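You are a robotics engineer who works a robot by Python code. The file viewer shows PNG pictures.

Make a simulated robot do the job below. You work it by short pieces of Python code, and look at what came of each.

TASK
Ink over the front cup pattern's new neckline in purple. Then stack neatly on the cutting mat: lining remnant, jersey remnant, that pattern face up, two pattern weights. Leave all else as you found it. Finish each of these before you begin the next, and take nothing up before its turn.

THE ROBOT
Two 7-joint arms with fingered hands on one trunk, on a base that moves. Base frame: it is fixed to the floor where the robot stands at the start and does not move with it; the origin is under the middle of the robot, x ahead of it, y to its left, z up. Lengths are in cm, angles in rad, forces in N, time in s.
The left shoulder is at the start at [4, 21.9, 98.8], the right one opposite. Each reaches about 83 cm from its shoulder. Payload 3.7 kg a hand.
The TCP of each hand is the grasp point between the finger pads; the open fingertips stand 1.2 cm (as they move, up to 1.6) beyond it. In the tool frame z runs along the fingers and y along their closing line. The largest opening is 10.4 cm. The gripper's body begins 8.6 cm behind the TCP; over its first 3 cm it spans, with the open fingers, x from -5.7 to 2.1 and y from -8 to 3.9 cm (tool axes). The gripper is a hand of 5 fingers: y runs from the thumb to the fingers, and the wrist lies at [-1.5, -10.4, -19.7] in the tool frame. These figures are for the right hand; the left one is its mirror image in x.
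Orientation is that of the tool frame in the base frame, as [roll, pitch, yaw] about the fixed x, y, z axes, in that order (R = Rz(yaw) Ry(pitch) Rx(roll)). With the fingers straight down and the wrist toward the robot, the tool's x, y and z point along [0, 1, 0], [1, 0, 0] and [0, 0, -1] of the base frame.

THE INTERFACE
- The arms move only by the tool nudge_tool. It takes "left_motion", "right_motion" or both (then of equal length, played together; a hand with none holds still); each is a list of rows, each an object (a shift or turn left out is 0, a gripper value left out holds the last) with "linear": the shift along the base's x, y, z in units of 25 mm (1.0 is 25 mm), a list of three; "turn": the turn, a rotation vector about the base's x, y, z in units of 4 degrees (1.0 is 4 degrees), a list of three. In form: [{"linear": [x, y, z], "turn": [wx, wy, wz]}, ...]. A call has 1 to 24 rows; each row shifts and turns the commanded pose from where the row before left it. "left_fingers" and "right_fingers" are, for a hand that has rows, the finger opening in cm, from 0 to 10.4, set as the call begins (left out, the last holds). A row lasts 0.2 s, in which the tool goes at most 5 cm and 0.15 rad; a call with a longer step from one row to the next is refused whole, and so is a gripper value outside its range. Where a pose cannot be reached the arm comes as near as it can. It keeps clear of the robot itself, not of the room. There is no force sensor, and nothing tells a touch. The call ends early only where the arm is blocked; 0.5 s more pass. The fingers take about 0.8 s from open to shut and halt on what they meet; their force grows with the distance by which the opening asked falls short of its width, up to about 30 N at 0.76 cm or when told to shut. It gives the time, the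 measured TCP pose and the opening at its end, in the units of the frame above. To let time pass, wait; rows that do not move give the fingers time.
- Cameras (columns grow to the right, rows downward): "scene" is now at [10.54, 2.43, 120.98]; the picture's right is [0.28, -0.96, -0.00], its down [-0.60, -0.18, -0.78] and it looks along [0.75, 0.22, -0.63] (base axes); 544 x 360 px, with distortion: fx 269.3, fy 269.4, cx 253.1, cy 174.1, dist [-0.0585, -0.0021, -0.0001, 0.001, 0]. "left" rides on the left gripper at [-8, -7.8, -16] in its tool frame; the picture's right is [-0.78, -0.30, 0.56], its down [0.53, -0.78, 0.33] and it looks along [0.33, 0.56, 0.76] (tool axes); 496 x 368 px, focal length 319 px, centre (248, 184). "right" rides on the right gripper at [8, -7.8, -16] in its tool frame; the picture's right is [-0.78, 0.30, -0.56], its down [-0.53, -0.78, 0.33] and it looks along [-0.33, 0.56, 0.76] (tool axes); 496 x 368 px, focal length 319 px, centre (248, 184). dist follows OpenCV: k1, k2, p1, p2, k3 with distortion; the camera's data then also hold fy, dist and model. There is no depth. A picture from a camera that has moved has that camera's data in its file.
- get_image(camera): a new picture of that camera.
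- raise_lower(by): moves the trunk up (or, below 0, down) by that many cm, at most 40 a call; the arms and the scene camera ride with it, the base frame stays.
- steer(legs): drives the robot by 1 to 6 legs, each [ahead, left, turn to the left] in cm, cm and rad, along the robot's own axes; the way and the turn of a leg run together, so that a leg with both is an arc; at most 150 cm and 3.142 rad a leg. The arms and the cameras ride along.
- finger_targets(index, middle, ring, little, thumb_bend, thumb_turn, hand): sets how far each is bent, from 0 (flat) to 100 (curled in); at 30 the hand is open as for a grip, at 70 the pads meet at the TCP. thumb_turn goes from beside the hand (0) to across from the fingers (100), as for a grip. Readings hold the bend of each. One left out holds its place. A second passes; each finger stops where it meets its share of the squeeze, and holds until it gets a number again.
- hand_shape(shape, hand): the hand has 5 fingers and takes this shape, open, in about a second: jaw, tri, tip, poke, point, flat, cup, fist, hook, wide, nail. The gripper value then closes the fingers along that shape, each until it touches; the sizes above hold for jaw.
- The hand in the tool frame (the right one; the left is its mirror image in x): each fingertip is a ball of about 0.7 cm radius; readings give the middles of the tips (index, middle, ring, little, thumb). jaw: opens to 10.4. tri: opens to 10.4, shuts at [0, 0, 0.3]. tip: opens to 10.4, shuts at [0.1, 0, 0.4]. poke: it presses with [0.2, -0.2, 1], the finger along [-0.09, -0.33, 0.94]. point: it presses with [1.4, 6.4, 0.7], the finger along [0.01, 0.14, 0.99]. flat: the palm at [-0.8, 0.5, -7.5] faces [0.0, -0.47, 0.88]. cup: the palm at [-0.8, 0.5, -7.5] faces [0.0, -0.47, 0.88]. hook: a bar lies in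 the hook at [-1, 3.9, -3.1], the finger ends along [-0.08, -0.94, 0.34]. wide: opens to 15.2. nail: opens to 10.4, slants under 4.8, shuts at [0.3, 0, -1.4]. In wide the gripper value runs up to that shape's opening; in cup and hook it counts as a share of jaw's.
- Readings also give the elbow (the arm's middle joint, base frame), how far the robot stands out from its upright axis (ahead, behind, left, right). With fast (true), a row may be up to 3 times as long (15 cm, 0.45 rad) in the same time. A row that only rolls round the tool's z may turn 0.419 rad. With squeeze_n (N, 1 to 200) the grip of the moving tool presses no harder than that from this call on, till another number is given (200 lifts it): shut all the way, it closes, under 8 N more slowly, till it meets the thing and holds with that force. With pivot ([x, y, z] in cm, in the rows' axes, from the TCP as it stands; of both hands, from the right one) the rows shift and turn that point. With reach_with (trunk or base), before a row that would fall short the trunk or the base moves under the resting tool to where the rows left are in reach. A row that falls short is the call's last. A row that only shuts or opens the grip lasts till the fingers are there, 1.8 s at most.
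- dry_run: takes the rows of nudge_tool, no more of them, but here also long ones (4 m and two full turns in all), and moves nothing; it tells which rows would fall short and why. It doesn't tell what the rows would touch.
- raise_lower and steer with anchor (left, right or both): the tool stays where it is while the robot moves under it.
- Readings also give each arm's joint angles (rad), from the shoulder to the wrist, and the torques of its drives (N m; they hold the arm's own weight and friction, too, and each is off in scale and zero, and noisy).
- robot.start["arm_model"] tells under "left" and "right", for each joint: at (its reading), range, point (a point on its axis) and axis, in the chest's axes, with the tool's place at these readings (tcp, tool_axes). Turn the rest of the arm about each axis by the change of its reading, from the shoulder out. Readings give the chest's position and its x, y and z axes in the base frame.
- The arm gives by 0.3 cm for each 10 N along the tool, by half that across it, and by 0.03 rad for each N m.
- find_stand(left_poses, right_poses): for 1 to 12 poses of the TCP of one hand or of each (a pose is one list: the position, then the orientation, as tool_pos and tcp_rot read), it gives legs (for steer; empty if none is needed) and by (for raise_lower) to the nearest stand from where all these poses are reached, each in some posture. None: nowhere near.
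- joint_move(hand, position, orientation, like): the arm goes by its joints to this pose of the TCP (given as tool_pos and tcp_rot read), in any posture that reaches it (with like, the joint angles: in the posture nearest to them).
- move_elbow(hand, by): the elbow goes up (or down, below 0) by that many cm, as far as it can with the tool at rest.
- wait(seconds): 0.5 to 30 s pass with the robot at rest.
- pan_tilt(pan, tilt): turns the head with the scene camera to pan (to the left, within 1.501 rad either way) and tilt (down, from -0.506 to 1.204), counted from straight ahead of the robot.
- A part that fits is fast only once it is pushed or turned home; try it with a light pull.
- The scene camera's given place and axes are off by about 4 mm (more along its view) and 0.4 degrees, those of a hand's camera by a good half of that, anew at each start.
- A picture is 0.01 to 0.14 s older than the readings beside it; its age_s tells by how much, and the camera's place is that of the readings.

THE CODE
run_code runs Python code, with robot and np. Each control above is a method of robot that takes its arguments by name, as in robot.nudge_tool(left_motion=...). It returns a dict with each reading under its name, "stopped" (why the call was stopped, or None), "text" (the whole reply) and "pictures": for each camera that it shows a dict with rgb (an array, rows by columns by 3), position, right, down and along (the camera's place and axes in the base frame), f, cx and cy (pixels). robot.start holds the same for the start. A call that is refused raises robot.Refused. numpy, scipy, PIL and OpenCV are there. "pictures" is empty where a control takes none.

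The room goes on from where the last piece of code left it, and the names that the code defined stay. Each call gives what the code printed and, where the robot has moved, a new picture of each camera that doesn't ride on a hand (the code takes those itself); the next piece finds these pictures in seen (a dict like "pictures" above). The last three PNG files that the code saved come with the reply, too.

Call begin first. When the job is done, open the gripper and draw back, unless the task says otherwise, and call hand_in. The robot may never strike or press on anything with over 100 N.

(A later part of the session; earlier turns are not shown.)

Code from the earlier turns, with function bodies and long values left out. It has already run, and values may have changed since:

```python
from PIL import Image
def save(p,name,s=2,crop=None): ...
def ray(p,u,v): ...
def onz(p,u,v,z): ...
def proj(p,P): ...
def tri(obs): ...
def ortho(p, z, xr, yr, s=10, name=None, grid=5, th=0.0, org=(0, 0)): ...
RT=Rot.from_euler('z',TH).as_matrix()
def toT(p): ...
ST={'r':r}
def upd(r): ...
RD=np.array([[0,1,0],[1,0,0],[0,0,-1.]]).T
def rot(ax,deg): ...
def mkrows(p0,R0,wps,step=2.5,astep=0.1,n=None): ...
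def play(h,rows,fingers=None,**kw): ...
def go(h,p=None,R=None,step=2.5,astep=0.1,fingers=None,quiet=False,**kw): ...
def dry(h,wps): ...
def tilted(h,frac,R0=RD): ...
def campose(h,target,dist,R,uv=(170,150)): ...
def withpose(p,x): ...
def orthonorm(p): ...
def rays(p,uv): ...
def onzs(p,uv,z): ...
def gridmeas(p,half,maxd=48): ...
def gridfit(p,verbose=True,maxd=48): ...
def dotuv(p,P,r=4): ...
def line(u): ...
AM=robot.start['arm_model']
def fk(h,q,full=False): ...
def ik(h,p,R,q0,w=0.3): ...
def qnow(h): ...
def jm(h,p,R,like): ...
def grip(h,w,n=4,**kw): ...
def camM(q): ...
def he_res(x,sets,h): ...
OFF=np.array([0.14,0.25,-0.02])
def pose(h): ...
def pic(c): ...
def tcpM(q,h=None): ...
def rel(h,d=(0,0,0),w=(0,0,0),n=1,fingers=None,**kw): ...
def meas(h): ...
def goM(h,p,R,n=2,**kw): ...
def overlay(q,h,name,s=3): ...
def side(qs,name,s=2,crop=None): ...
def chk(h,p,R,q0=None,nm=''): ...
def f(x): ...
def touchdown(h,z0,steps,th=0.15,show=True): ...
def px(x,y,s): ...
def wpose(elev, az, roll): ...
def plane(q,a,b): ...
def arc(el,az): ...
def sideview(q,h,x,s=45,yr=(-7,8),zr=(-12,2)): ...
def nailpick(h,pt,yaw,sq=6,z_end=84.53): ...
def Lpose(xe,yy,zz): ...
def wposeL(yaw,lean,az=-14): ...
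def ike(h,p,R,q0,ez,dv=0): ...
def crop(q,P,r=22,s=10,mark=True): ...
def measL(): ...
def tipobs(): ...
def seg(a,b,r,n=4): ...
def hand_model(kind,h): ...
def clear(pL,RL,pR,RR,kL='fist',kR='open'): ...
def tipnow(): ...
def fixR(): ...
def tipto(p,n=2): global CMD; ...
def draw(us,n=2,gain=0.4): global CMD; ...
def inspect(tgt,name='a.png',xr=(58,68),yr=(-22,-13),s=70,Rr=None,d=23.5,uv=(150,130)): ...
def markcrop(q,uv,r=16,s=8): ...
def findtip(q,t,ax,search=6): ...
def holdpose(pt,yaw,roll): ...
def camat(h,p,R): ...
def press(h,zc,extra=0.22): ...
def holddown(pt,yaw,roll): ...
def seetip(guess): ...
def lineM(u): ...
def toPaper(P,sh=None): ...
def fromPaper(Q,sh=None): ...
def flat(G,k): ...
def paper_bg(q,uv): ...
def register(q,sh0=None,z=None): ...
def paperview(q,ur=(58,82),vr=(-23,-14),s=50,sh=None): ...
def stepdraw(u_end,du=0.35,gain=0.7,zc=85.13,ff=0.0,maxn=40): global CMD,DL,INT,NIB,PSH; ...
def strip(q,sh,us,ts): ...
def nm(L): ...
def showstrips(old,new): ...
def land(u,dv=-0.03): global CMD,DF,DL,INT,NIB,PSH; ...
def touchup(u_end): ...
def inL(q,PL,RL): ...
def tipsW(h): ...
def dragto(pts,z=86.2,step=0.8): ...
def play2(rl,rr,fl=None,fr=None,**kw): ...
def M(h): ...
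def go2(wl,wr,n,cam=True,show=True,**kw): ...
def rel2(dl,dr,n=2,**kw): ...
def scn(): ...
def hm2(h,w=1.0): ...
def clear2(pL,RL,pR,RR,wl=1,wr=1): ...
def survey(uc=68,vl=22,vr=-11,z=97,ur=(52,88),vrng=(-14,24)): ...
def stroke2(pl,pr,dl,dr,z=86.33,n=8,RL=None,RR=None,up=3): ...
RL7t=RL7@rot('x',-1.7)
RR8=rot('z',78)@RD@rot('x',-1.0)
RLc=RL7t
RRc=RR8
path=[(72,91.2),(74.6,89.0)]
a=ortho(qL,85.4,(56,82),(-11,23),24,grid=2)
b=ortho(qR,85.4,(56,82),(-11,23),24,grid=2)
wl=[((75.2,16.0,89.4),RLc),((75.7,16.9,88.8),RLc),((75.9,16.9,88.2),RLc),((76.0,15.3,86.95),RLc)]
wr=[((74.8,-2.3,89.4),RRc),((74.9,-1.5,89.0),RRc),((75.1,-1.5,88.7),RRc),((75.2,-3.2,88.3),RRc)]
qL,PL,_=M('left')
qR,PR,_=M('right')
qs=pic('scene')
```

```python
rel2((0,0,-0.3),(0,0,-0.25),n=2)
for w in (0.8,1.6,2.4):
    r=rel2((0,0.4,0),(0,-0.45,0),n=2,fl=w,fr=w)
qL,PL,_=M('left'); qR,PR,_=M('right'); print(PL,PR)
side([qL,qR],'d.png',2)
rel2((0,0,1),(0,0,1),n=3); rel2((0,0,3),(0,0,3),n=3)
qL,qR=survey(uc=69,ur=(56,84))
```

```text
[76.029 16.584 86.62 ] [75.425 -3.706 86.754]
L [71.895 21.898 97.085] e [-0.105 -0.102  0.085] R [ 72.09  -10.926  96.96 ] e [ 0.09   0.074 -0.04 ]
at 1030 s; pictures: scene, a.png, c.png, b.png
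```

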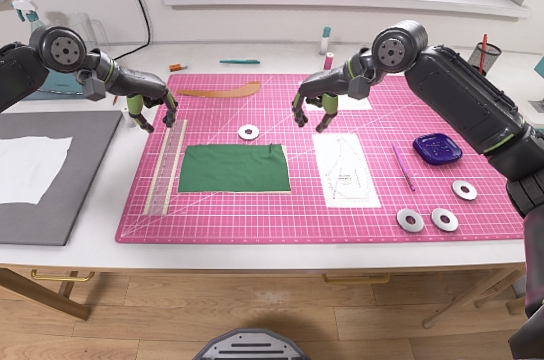

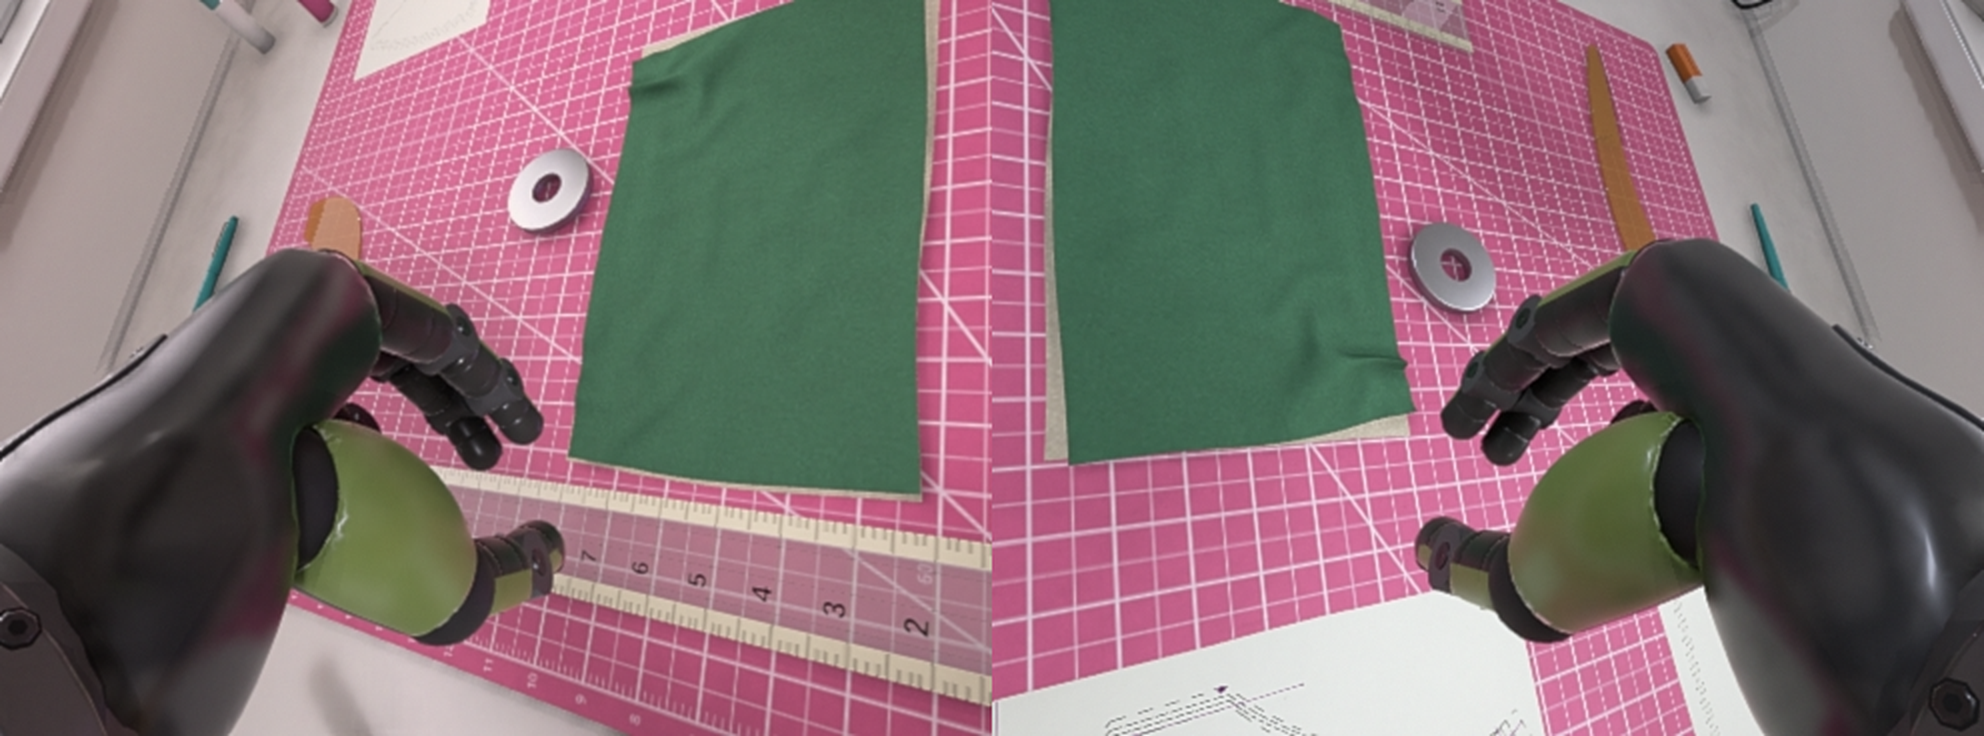

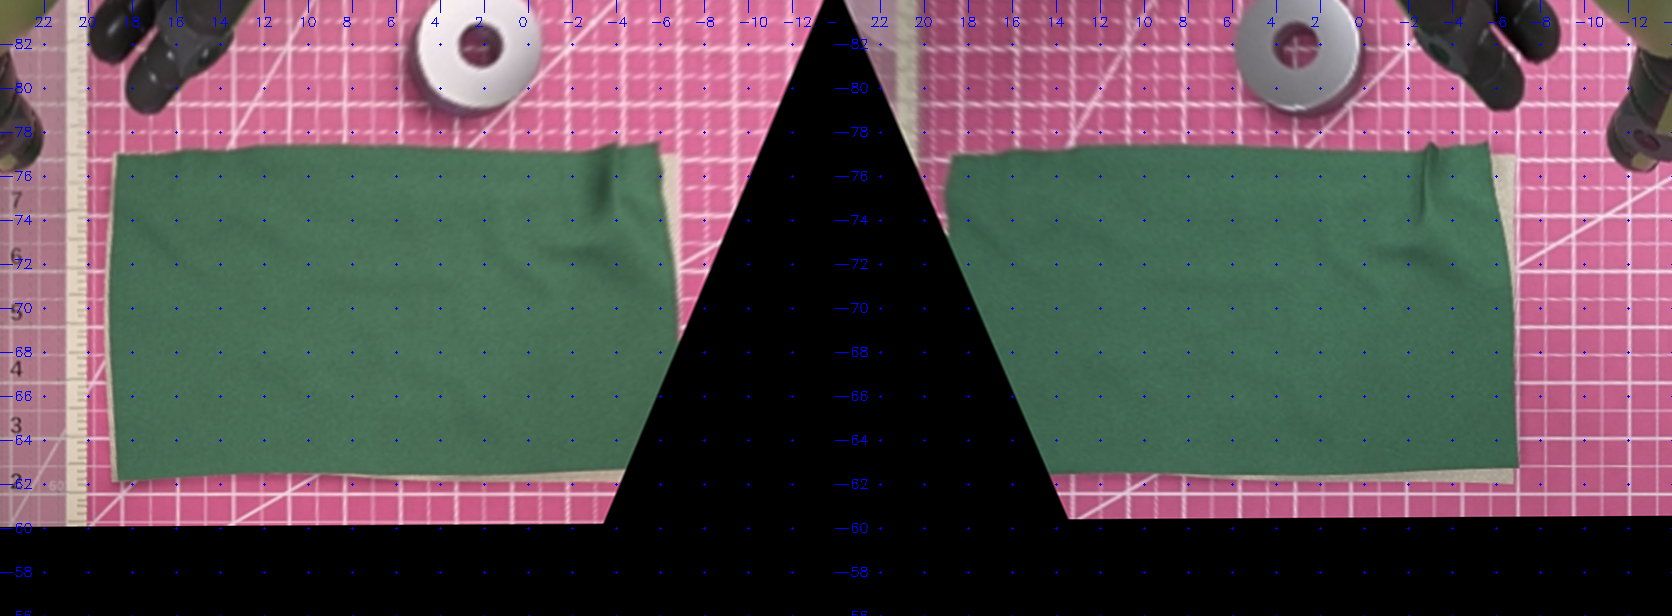

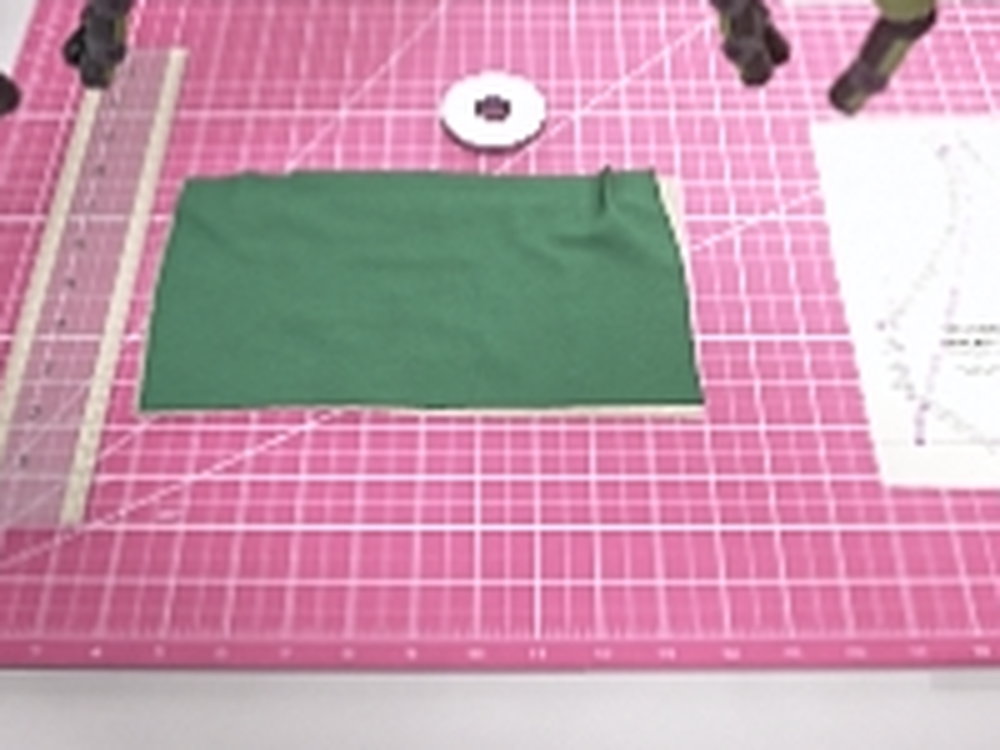

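```python
RRt=rot('z',65)@RD@rot('x',-10)
th=np.array(ST['r']['right_fingertips'][4]); print(th)
pr=np.array([75.9,-4.9,86.0])-RRt@th
pl=np.array([74.6,13.0,86.35])
print(clear2(pl,RL7t,pr,RRt,2.4,2.4))
go2([(pl+[0,0,2.5],RL7t)],[(pr+[0,0,2.5],RRt)],7)
go2([(pl+[0,0,0.8],RL7t)],[(pr+[0,0,0.8],RRt)],3)
go2([(pl,RL7t)],[(pr+[0,0,-0.05],RRt)],3)
rel('right',(-0.1,-1.3,0),n=6)
qR,PR,_=M('right'); print(PR); save(qR,'d.png',2)
rel('right',(0,0,1),n=3); rel2((0,0,1),(0,0,1),n=3); rel2((0,0,3),(0,0,3),n=3)
qL,qR=survey(uc=69,ur=(56,84))
```

```text
[ 0.07 -1.98  0.25]
8.42
L [74.813 12.915 88.744] e [ 0.213 -0.085 -0.106] R [76.904 -3.13  88.997] e [ 0.135  0.071 -0.093]
L [74.532 13.005 87.163] e [-0.068  0.005  0.013] R [76.672 -3.334 87.519] e [-0.097 -0.133  0.129]
L [74.543 12.986 86.547] e [-0.057 -0.014  0.197] R [76.733 -3.226 86.838] e [-0.036 -0.024  0.298]
[76.77  -4.194 86.89 ]
L [71.898 21.921 96.944] e [-0.102 -0.079 -0.056] R [ 72.065 -10.968  97.057] e [0.065 0.032 0.057]
at 1040 s; pictures: scene, a.png, c.png, b.png
```

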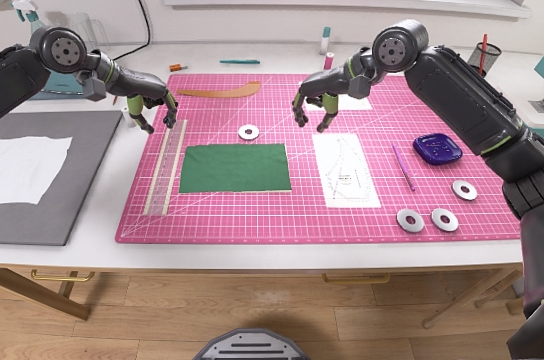

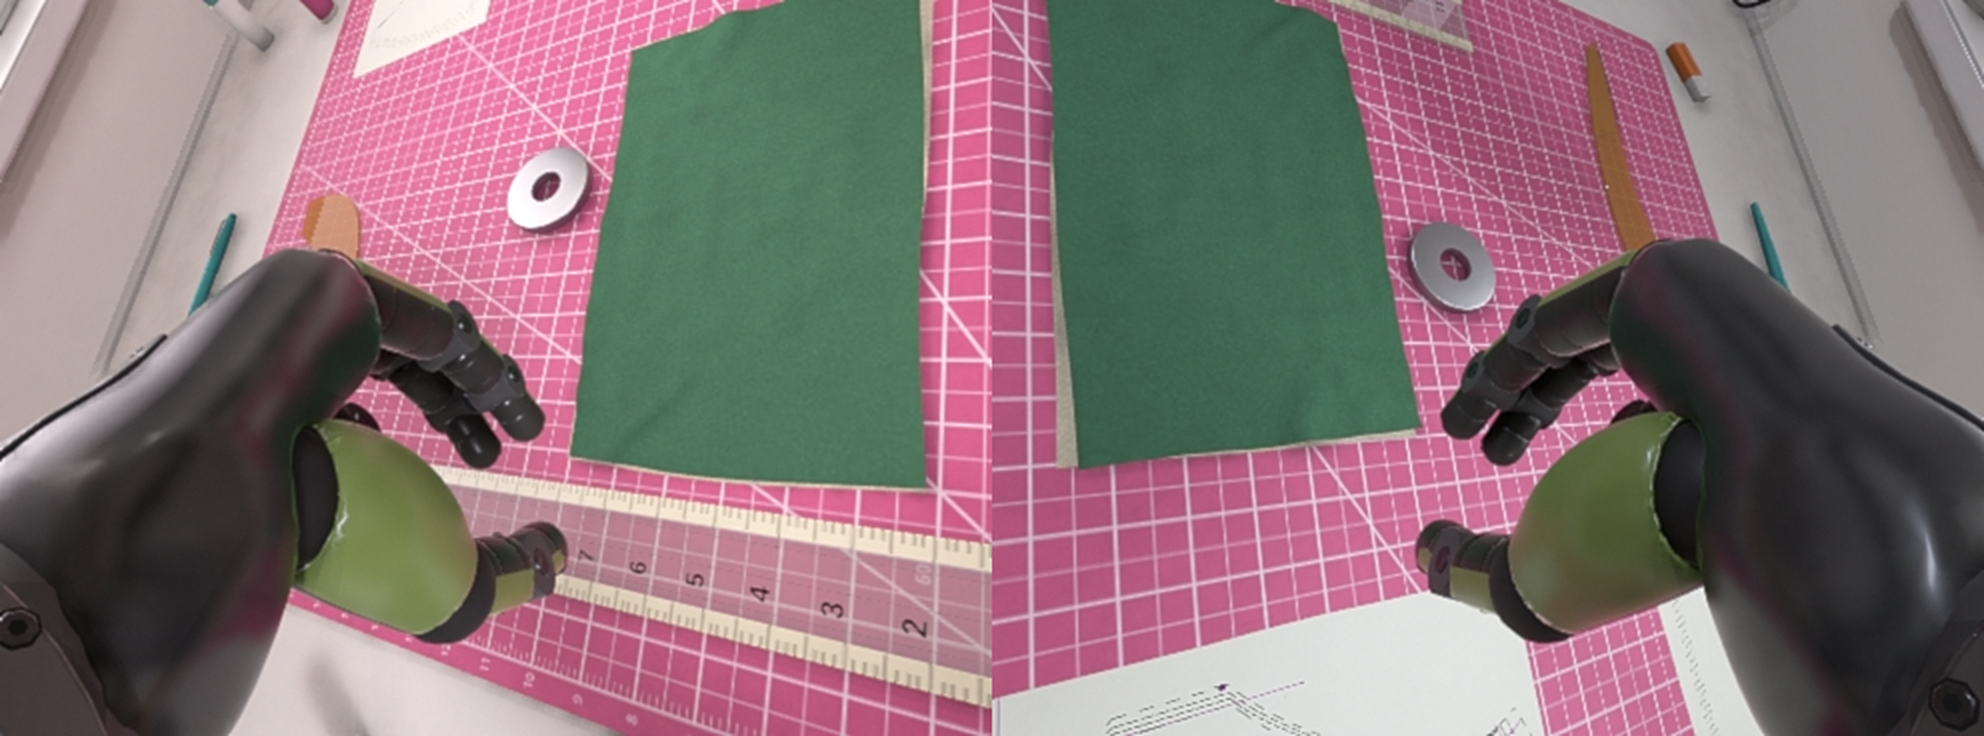

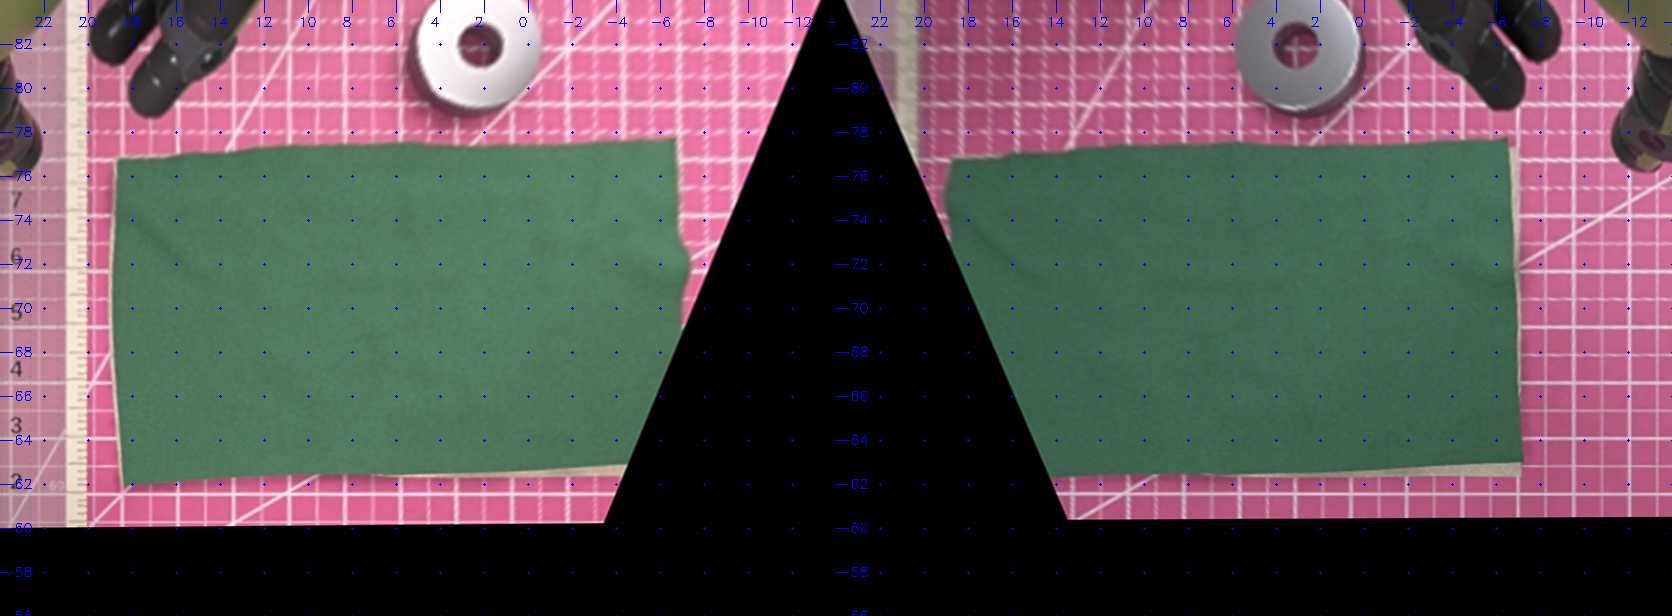

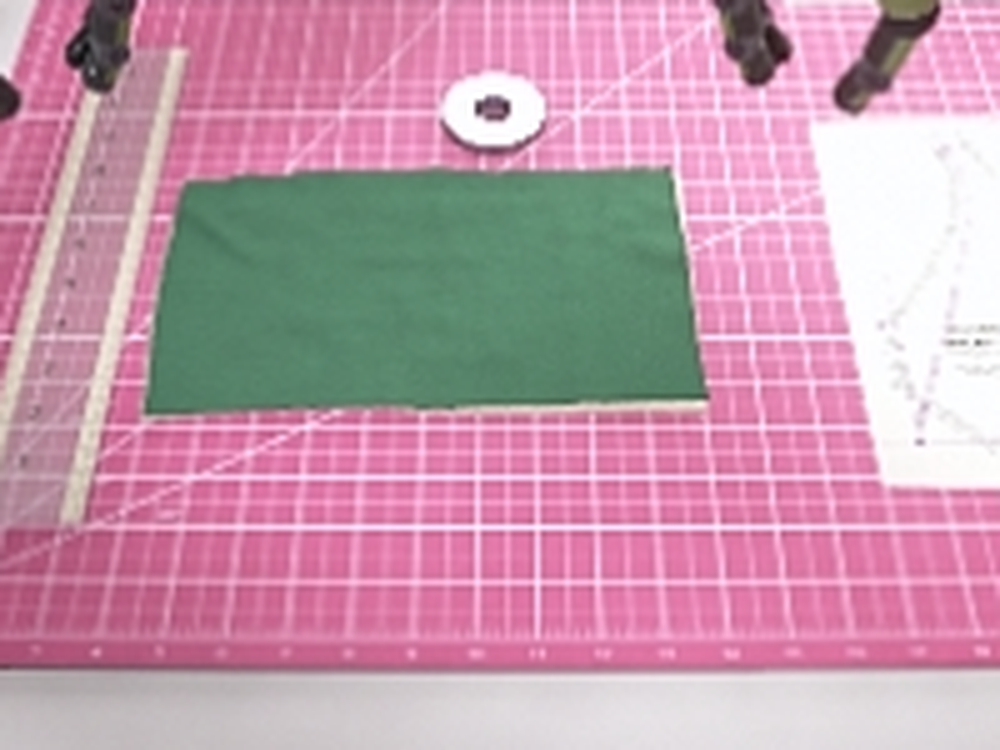

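```python
RRs=rot('z',35)@RD@rot('x',-1.0)
chk('right',(70,-21.5,86.4),RRs); chk('right',(52.3,-20,86.4),RRs)
go('right',(70,-21.5,90),RRs,fingers=4.5)
goM('right',(70,-21.5,87.1),RRs,step=0.8)
q0=goM('right',(70,-21.5,86.27),RRs,step=0.3)
rel('right',(-5,1.2,0),n=8)
qR,PR,_=M('right'); print(PR)
side([q0,qR],'a.png',2)
```

```text
right [ 0.91  1.   -1.    1.76  1.2  -0.96  0.05] 0.01 elbow [ 37.5 -45.5 105. ]
 right [ 0.78  1.43 -1.17  2.42  0.88 -0.8   0.55] 0.02 elbow [ 27.2 -50.9 111.6]
right at [ 69.9   -21.371  89.88 ] err [-0.1    0.129 -0.12 ] ang 0.35 w 4.18
M [ 69.907 -21.443  87.113] err [-0.093  0.057  0.013] rot [ 0.327 -0.257 -0.232]
M [ 70.013 -21.553  86.522] err [ 0.013 -0.053  0.252] rot [-0.191 -0.26  -0.203]
[ 65.089 -20.352  86.487]
at 1047 s; pictures: scene, a.png
```

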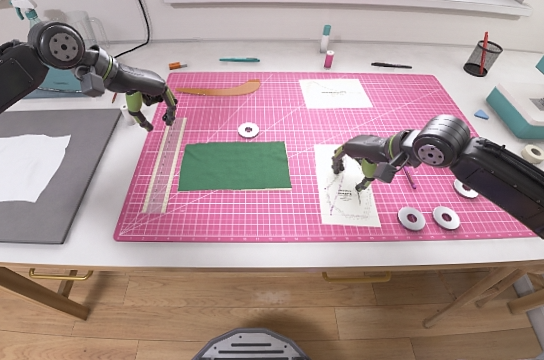

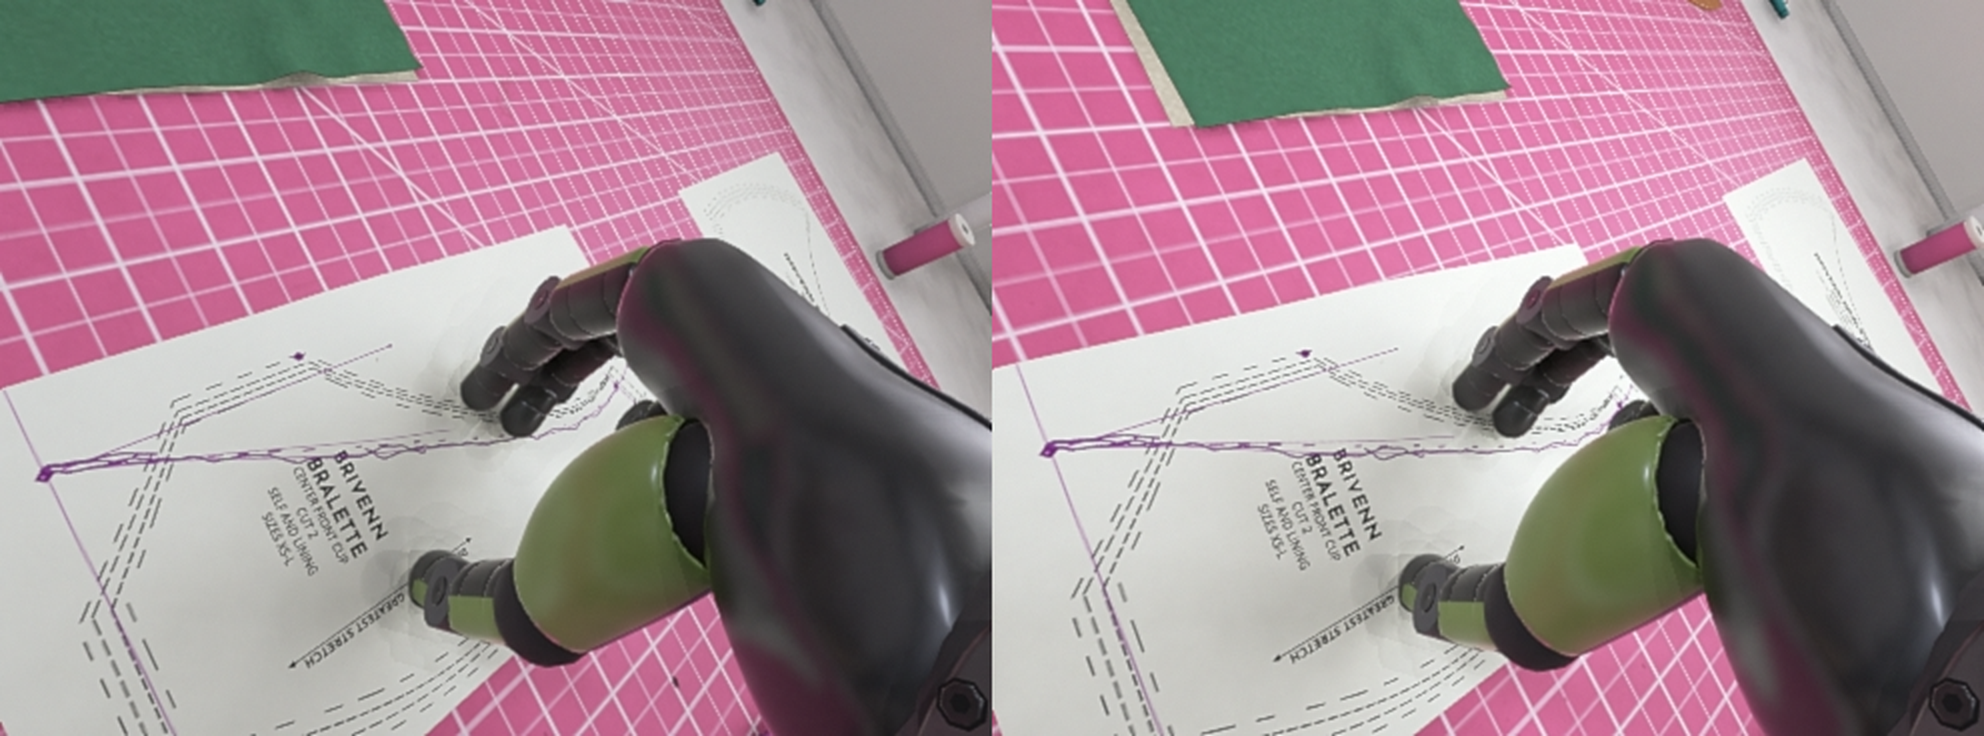

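```python
rel('right',(-6,0.3,0),w=(0,0,1.5),n=8)
q0,PR,_=M('right'); print(PR)
rel('right',(-6,0,0),n=8)
qR,PR,_=M('right'); print(PR,ST['r']['right_joint angles'])
side([q0,qR],'a.png',2)
qs=pic('scene'); save(qs,'b.png',5,(270,160,470,310))
```

```text
[ 59.    -20.027  86.472]
[ 52.895 -20.053  86.474] [0.648, 1.4, -0.962, 2.409, 0.969, -0.862, 0.463]
at 1051 s; pictures: scene, a.png, b.png
```

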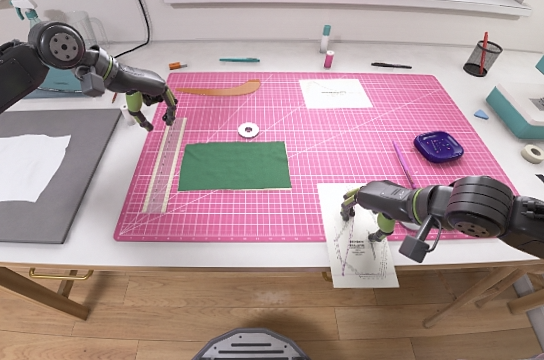

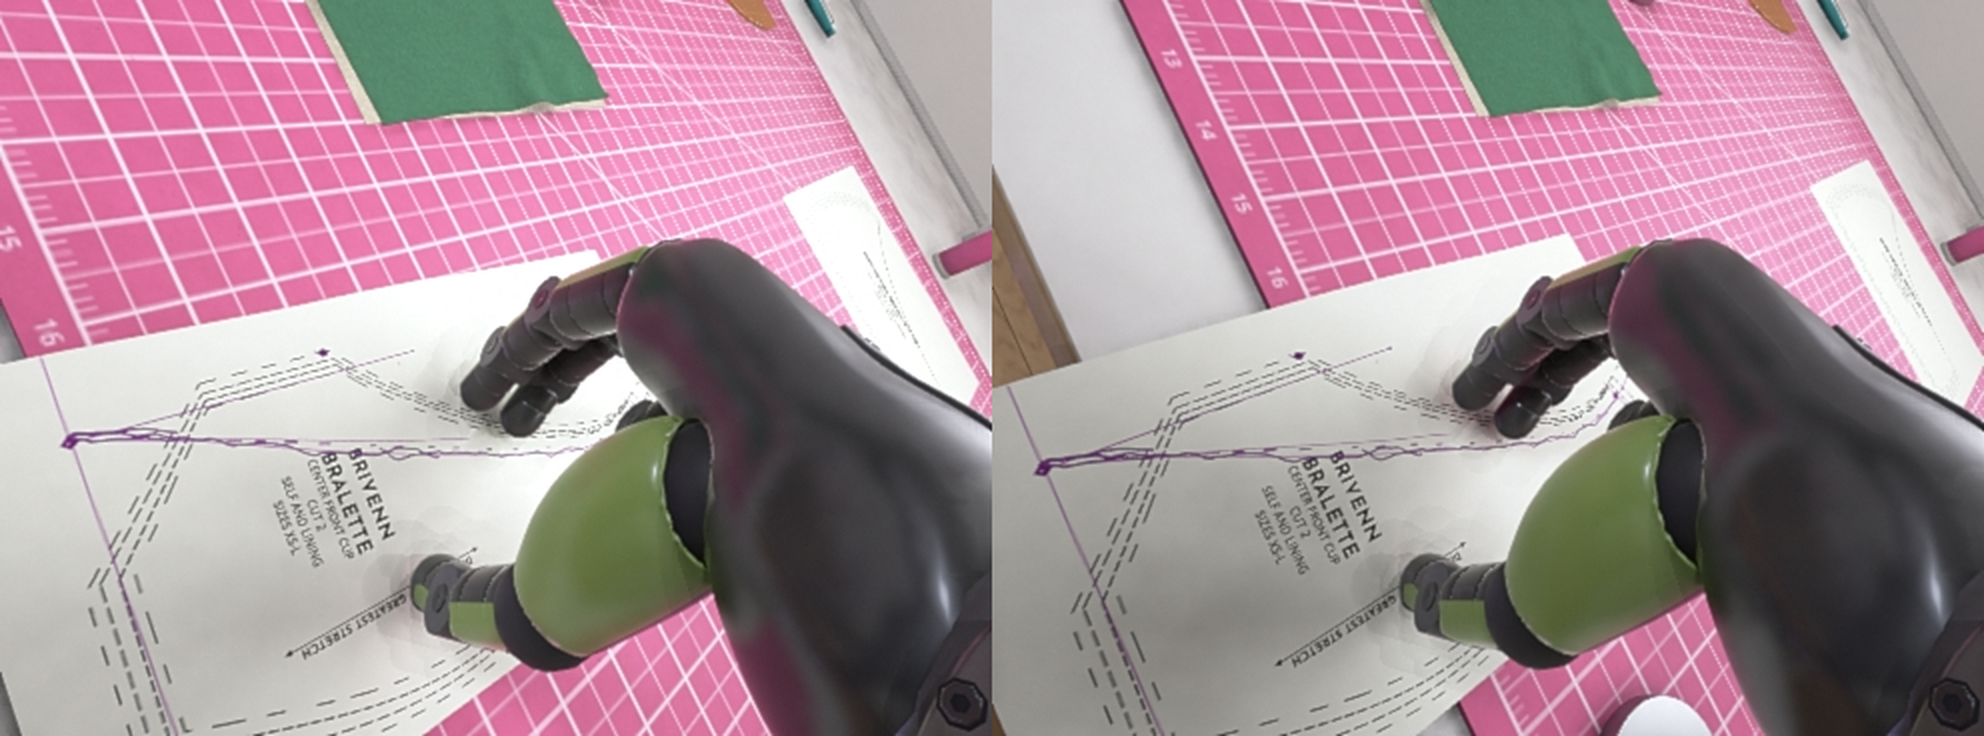

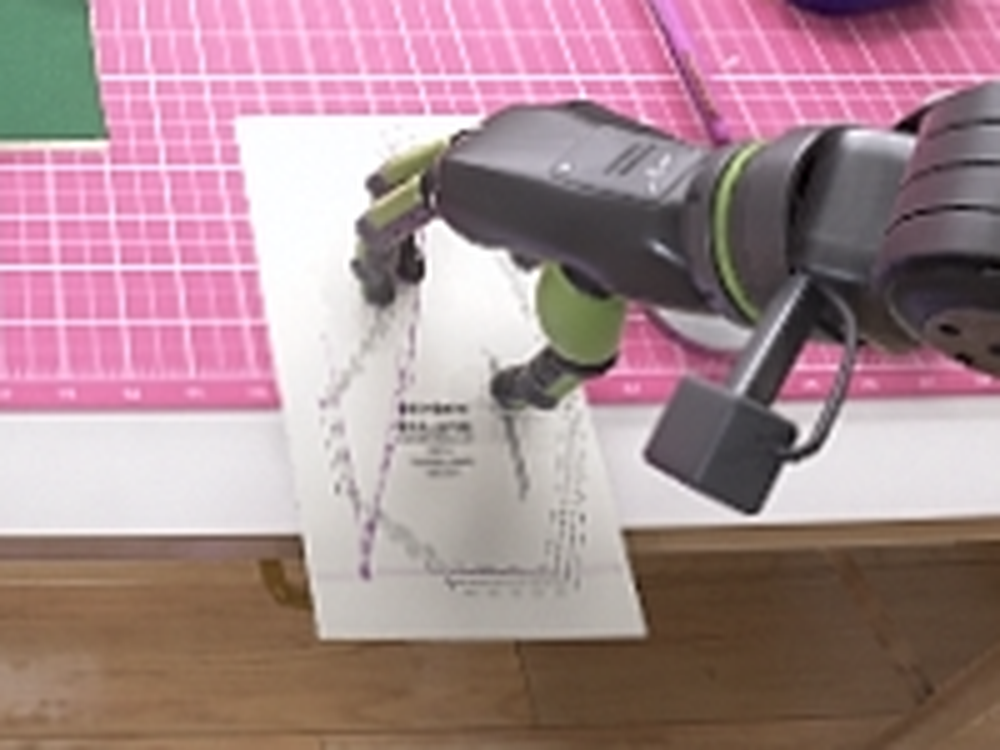

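```python
rel('right',(0,0,1),n=3); rel('right',(0,0,3),n=3)
go('right',(50,-30,96),rot('z',75)@RD@rot('x',0))
qR,PR,_=M('right'); print(ST['r']['right_joint angles'])
save(qR,'a.png',2)
qs=pic('scene'); save(qs,'b.png',5,(270,160,470,310))
ortho(qR,85.33,(36,68),(-34,-6),25,'c.png',grid=2)
print(OFF)
```

```text
right at [ 50.329 -29.953  95.97 ] err [ 0.329  0.047 -0.03 ] ang 0.25 w 4.52
[0.813, 1.679, -0.824, 2.103, 2.157, -1.122, -0.99]
[ 0.14  0.25 -0.02]
at 1054 s; pictures: scene, a.png, b.png, c.png
```

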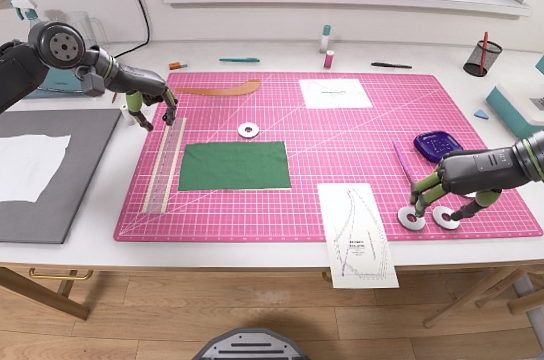

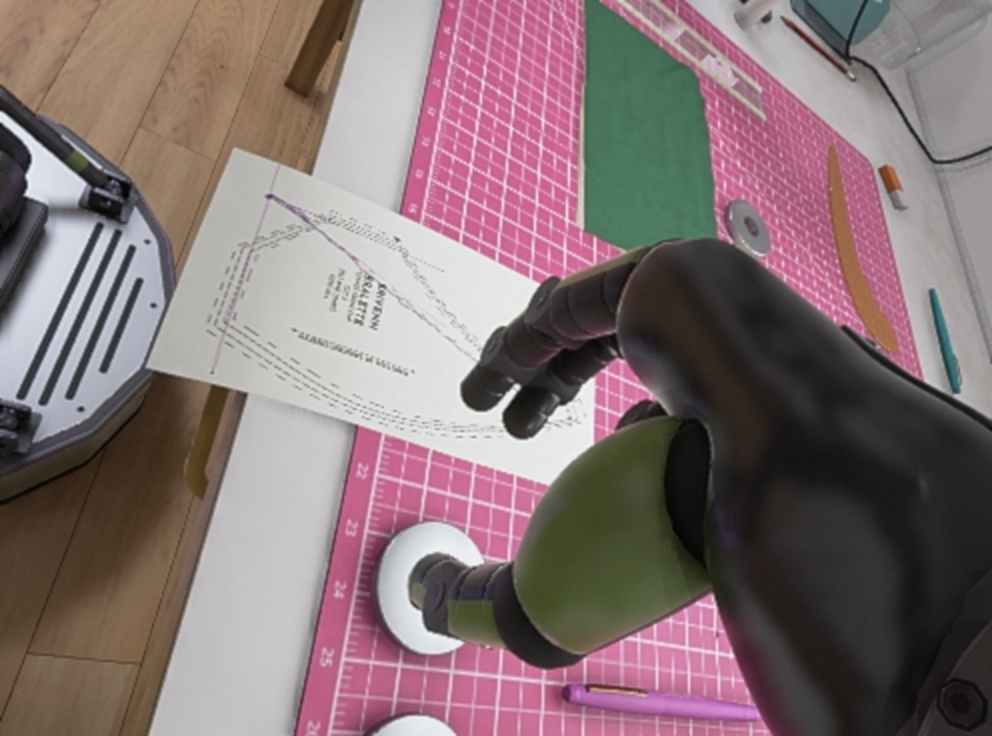

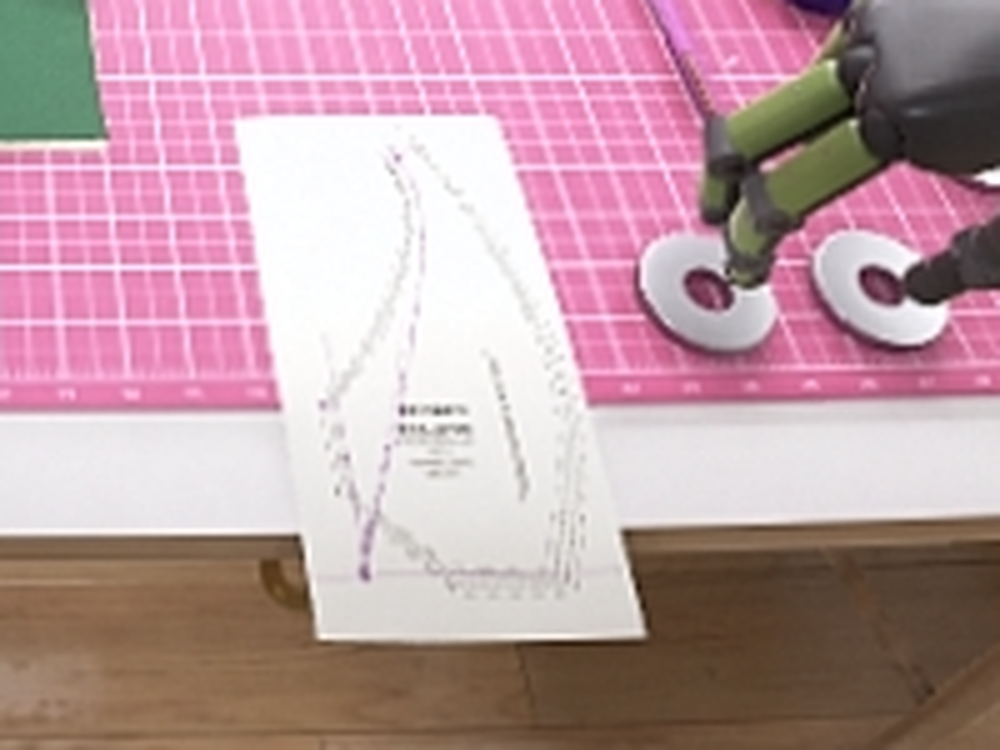

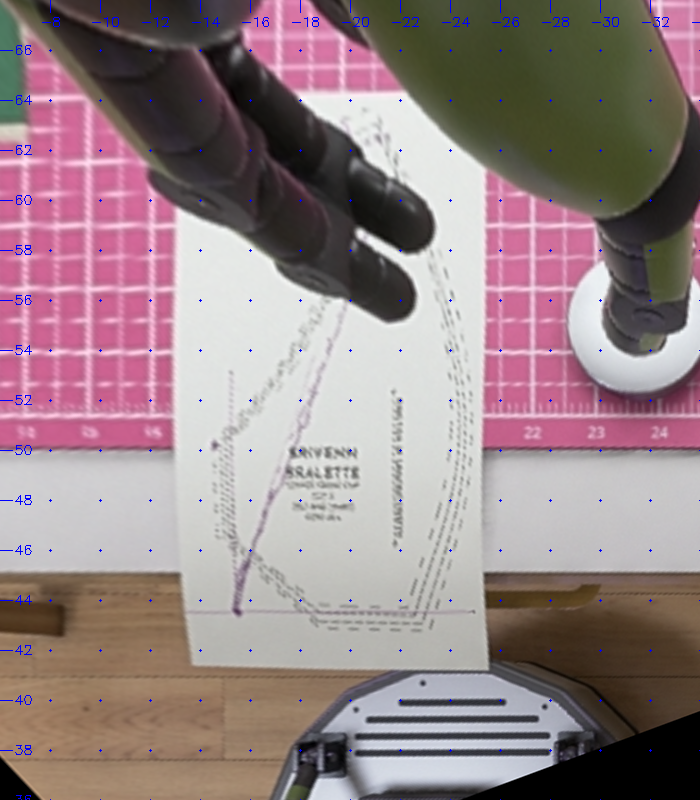

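```python
def RH(phi,yaw=0): return rot('z',yaw)@rot('y',-(90-phi))@RD
print(RH(20))
q=qnow('right')
for nm,p,R in [('a',(55,-22,98),RH(70,30)),('b',(55,-20,94),RH(45,10)),('c',(56,-19.2,85),RH(20,0)),('d',(63,-19.2,85),RH(20,0)),('e',(66,-19.2,100),RH(25,0)),('f',(70,-15,104),RH(30,45))]:
    q=chk('right',p,R,q,nm)
print('lay')
for nm,p,R in [('f',(55,-15,104),RH(30,45)),('g',(69.9,4,104),RH(30,90)),('h',(69.9,0,95),RH(38,90)),('i',(69.9,-4.2,87.6),RH(45,90)),('j',(69.9,-9,87.6),RH(45,90))]:
    q=chk('right',p,R,q,nm)
```

```text
[[ 0.     0.342  0.94 ]
 [ 1.     0.     0.   ]
 [ 0.     0.94  -0.342]]
a right [ 1.03  1.72 -1.16  2.51  1.02 -0.52  0.6 ] 0.05 elbow [ 19.9 -51.6 116.9]
b right [ 0.51  1.48 -1.42  2.51 -1.01 -1.    2.03] 2.57 elbow [ 24.7 -51.4 110.7]
c right [ 0.29  1.   -1.5   2.06 -1.54 -1.52  2.08] 0.01 elbow [ 27.5 -45.5  96.7]
d right [ 0.41  0.94 -1.43  1.94 -1.42 -1.39  2.12] 0.0 elbow [ 30.4 -44.4  96.3]
e right [ 0.69  1.12 -1.29  2.37 -0.89 -1.26  1.75] 0.01 elbow [ 32.3 -47.7 103.2]
f right [ 1.54  1.27 -1.88  2.03 -1.6  -0.42  3.  ] 1.0 elbow [ 33.3 -49.6 113.8]
lay
f right [ 1.46  1.68 -1.94  2.47 -1.79 -0.43  2.99] 0.0 elbow [ 20.4 -51.7 114.2]
g right [ 1.72  0.69 -2.1   1.9  -1.57 -0.55  3.  ] 9.3 elbow [ 47.4 -38.8 117.6]
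h right [ 1.84  0.54 -2.57  1.8  -1.63 -0.87  3.  ] 9.25 elbow [ 49.2 -35.3 120.6]
i right [ 1.73  0.6  -2.57  1.72 -1.77 -0.77  3.  ] 9.32 elbow [ 48.7 -36.9 117.2]
j right [ 1.72  0.72 -2.57  1.73 -1.86 -0.77  3.  ] 10.42 elbow [ 46.6 -40.  116.7]
at 1054 s; pictures: none, as the robot has not moved
```

```python
def sols(h,p,R,N=40):
    rg=np.array(AM[h]['range']); rng=np.random.default_rng(0); out=[]
    for i in range(N):
        q0=np.r_[1.0,1.0,-1.3,2.0,rng.uniform(-2.8,2.8),rng.uniform(-1.9,1.9),rng.uniform(-2.9,2.9)]
        q,e=ik(h,np.array(p,float)-OFF,R,q0,w=0.3)
        q,e=ik(h,np.array(p,float)-OFF,R,np.r_[1.0,1.0,-1.3,2.0,q[4:]],w=0.3)
        if e<0.1 and all(np.abs(q-o).max()>0.6 for o in out): out.append(q)
    for o in out: print(np.round(o,2),'elbow',np.round(fk(h,o,True)[2][3],1),'wrist',np.round(fk(h,o,True)[2][5],1))
for nm,p,R in [('pick0',(63,-19.2,85),RH(20,0)),('pick30',(63,-19.2,85),RH(20,30)),('mid',(66,-10,104),RH(30,45)),('hi',(69.9,4,104),RH(30,90)),('lay',(69.9,-4.2,87.6),RH(45,90))]:
    print(nm); sols('right',p,R,20)
```

```text
pick0
[ 0.23  0.91 -1.2   1.94 -1.49 -1.26  2.11] elbow [ 27.5 -43.9  94.6] wrist [ 40.8 -21.   81.9]
[ 0.53  0.95 -1.59  1.94  1.77  1.46 -1.01] elbow [ 32.3 -44.5  97.3] wrist [ 40.8 -21.   81.9]
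[ 0.71  0.93 -1.81  1.94 -1.31 -1.57  2.16] elbow [ 35.  -44.2  98.9] wrist [ 40.8 -20.9  82. ]
pick30
[-0.21  0.81 -0.38  1.78 -2.63 -0.61 -3.  ] elbow [ 19.2 -42.4  92.4] wrist [ 44.5 -31.8  81.9]
[ 0.54  1.14 -1.5   1.78 -1.87 -1.06  2.81] elbow [ 30.  -47.9 101.8] wrist [ 44.5 -31.8  81.9]
[ 0.6   1.14 -1.57  1.78  1.29  1.08 -0.34] elbow [ 30.6 -47.9 102.2] wrist [ 44.5 -31.8  81.9]
[-0.29  0.53 -0.08  1.78 -0.18  0.56  0.69] elbow [ 16.  -35.9  87.9] wrist [ 44.5 -31.8  82. ]
[-0.29  0.49 -0.04  1.78  2.86 -0.57 -2.37] elbow [ 15.8 -34.8  87.3] wrist [ 44.5 -31.8  81.9]
mid
[ 0.38  1.04 -0.53  2.19 -2.29  0.09 -2.89] elbow [ 30.  -46.7  99.6] wrist [ 51.2 -27.1 104.8]
[ 0.99  1.24 -1.28  2.19 -1.29 -0.27  2.56] elbow [ 32.4 -49.3 108.6] wrist [ 51.1 -27.1 104.8]
[ 1.02  1.25 -1.31  2.19  1.84  0.28 -0.57] elbow [ 32.5 -49.4 108.9] wrist [ 51.2 -27.1 104.8]
[ 0.48  1.11 -0.67  2.19  2.81  0.06 -1.65] elbow [ 30.5 -47.8 101.9] wrist [ 51.2 -27.1 104.8]
[ 0.4   1.05 -0.55  2.19  0.74 -0.08  0.37] elbow [ 30.1 -46.9 100. ] wrist [ 51.2 -27.1 104.8]
[ 0.5   1.12 -0.69  2.19 -0.53 -0.07  1.69] elbow [ 30.6 -47.9 102.3] wrist [ 51.2 -27.1 104.9]
hi
[ 1.03  0.53 -0.98  1.34  2.66 -0.93 -1.46] elbow [ 46.8 -34.4 101.2] wrist [ 71.3 -18.6 104.8]
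[ 0.94  0.46 -0.79  1.34 -0.7   0.99  1.8 ] elbow [ 46.3 -32.6  98.6] wrist [ 71.3 -18.6 104.8]
[ 1.34  0.62 -1.51  1.34  0.1   0.87  1.31] elbow [ 48.4 -36.5 108.6] wrist [ 71.3 -18.6 104.8]
[ 1.44  0.61 -1.69  1.34 -2.86 -0.89 -1.95] elbow [ 48.9 -36.5 111. ] wrist [ 71.3 -18.6 104.8]
lay
[ 0.93  0.6  -1.07  1.13  2.54 -1.12 -1.66] elbow [ 44.3 -36.3  99.2] wrist [ 71.3 -25.8  94.2]
[ 0.85  0.56 -0.9   1.13 -0.76  1.18  1.56] elbow [ 43.7 -35.3  97.3] wrist [ 71.3 -25.8  94.2]
[ 1.18  0.65 -1.58  1.13 -0.14  1.04  1.24] elbow [ 46.4 -37.5 104.6] wrist [ 71.3 -25.8  94.2]
[ 1.4   0.61 -2.02  1.13 -2.86 -1.06 -2.13] elbow [ 48.6 -36.5 109.4] wrist [ 71.3 -25.8  94.2]
at 1054 s; pictures: none, as the robot has not moved
```

```python
go('right',(58,-24,101),rot('z',30)@RD)
r=upd(robot.steer(legs=[[-18,0,0]]))
print(r['robot x, y, heading'],RT.T@np.array(r['chest position'])+OFF)
print(pose('left')[0],pose('right')[0])
qL=gridfit(pic('left'))
dry('right',[((48,-21,102),RH(70,15)),((48,-19.2,100),RH(45,0)),((44,-19.2,97),RH(25,0)),((37,-19.2,92),RH(20,0)),((37,-19.2,85),RH(20,0)),((43,-19.2,85),RH(20,0))])
```

```text
right at [ 57.948 -23.972 100.95 ] err [-0.052  0.028 -0.05 ] ang 0.38 w 4.52
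[0.07, 1.83, 0.297] [  0.558   2.035 114.89 ]
[54.341 21.853 96.96 ] [ 40.174 -24.115 100.97 ]
n 199 inl 199 med 0.0018 dp [-0.145 -0.092  0.023] dr deg [-0.015 -0.008 -0.045]
every row is in reach
right fingertips at the last pose, as now bent (base frame): [[47.7, -5.0, 87.7], [48.2, -6.8, 87.7], [42.1, -10.2, 86.2], [41.8, -11.5, 86.3], [45.8, -6.5, 82.0]]
at 1059 s; pictures: scene
```

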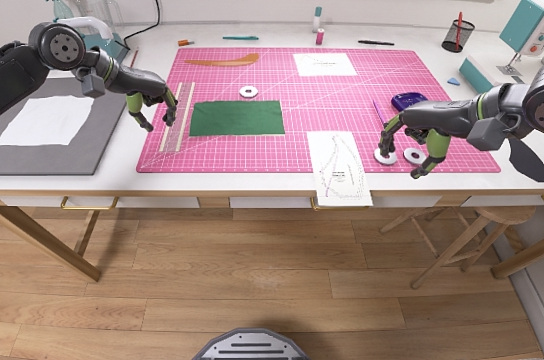

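```python
OFF+=np.array([-0.145,-0.092,0.0])
grip('right',3.0,n=2,squeeze_n=200)
p0,R0=pose('right')
play('right',mkrows(p0,R0,[((48,-21,102),RH(70,15)),((48,-19.2,100),RH(45,0)),((44,-19.2,97),RH(25,0)),((37,-19.2,92),RH(20,0))],step=2.0,astep=0.07))
print(pose('right')[0],ST['r']['right_joint angles'],ST['r']['right_elbow'])
go('right',(37,-19.2,85),RH(20,0),step=1.5)
print(ST['r']['right_joint angles'],ST['r']['right_fingertips'])
qR=pic('right'); save(qR,'a.png',2)
qs=pic('scene'); save(qs,'b.png',5,(260,120,460,270))
```

```text
[ 37.109 -19.026  92.01 ] [-0.07, 1.054, -1.045, 2.33, -1.559, -1.302, 1.911] [17.27, -43.31, 97.5]
right at [ 36.897 -19.213  84.98 ] err [-0.103 -0.013 -0.02 ] ang 0.51 w 2.96
[-0.087, 0.944, -1.084, 2.075, -1.689, -1.328, 2.079] [[0.89, 2.12, 0.49], [-0.96, 2.22, 0.44], [-2.54, -0.69, -5.67], [-3.72, -0.79, -6.22], [-0.03, -2.29, 0.28]]
at 1067 s; pictures: scene, a.png, b.png
```

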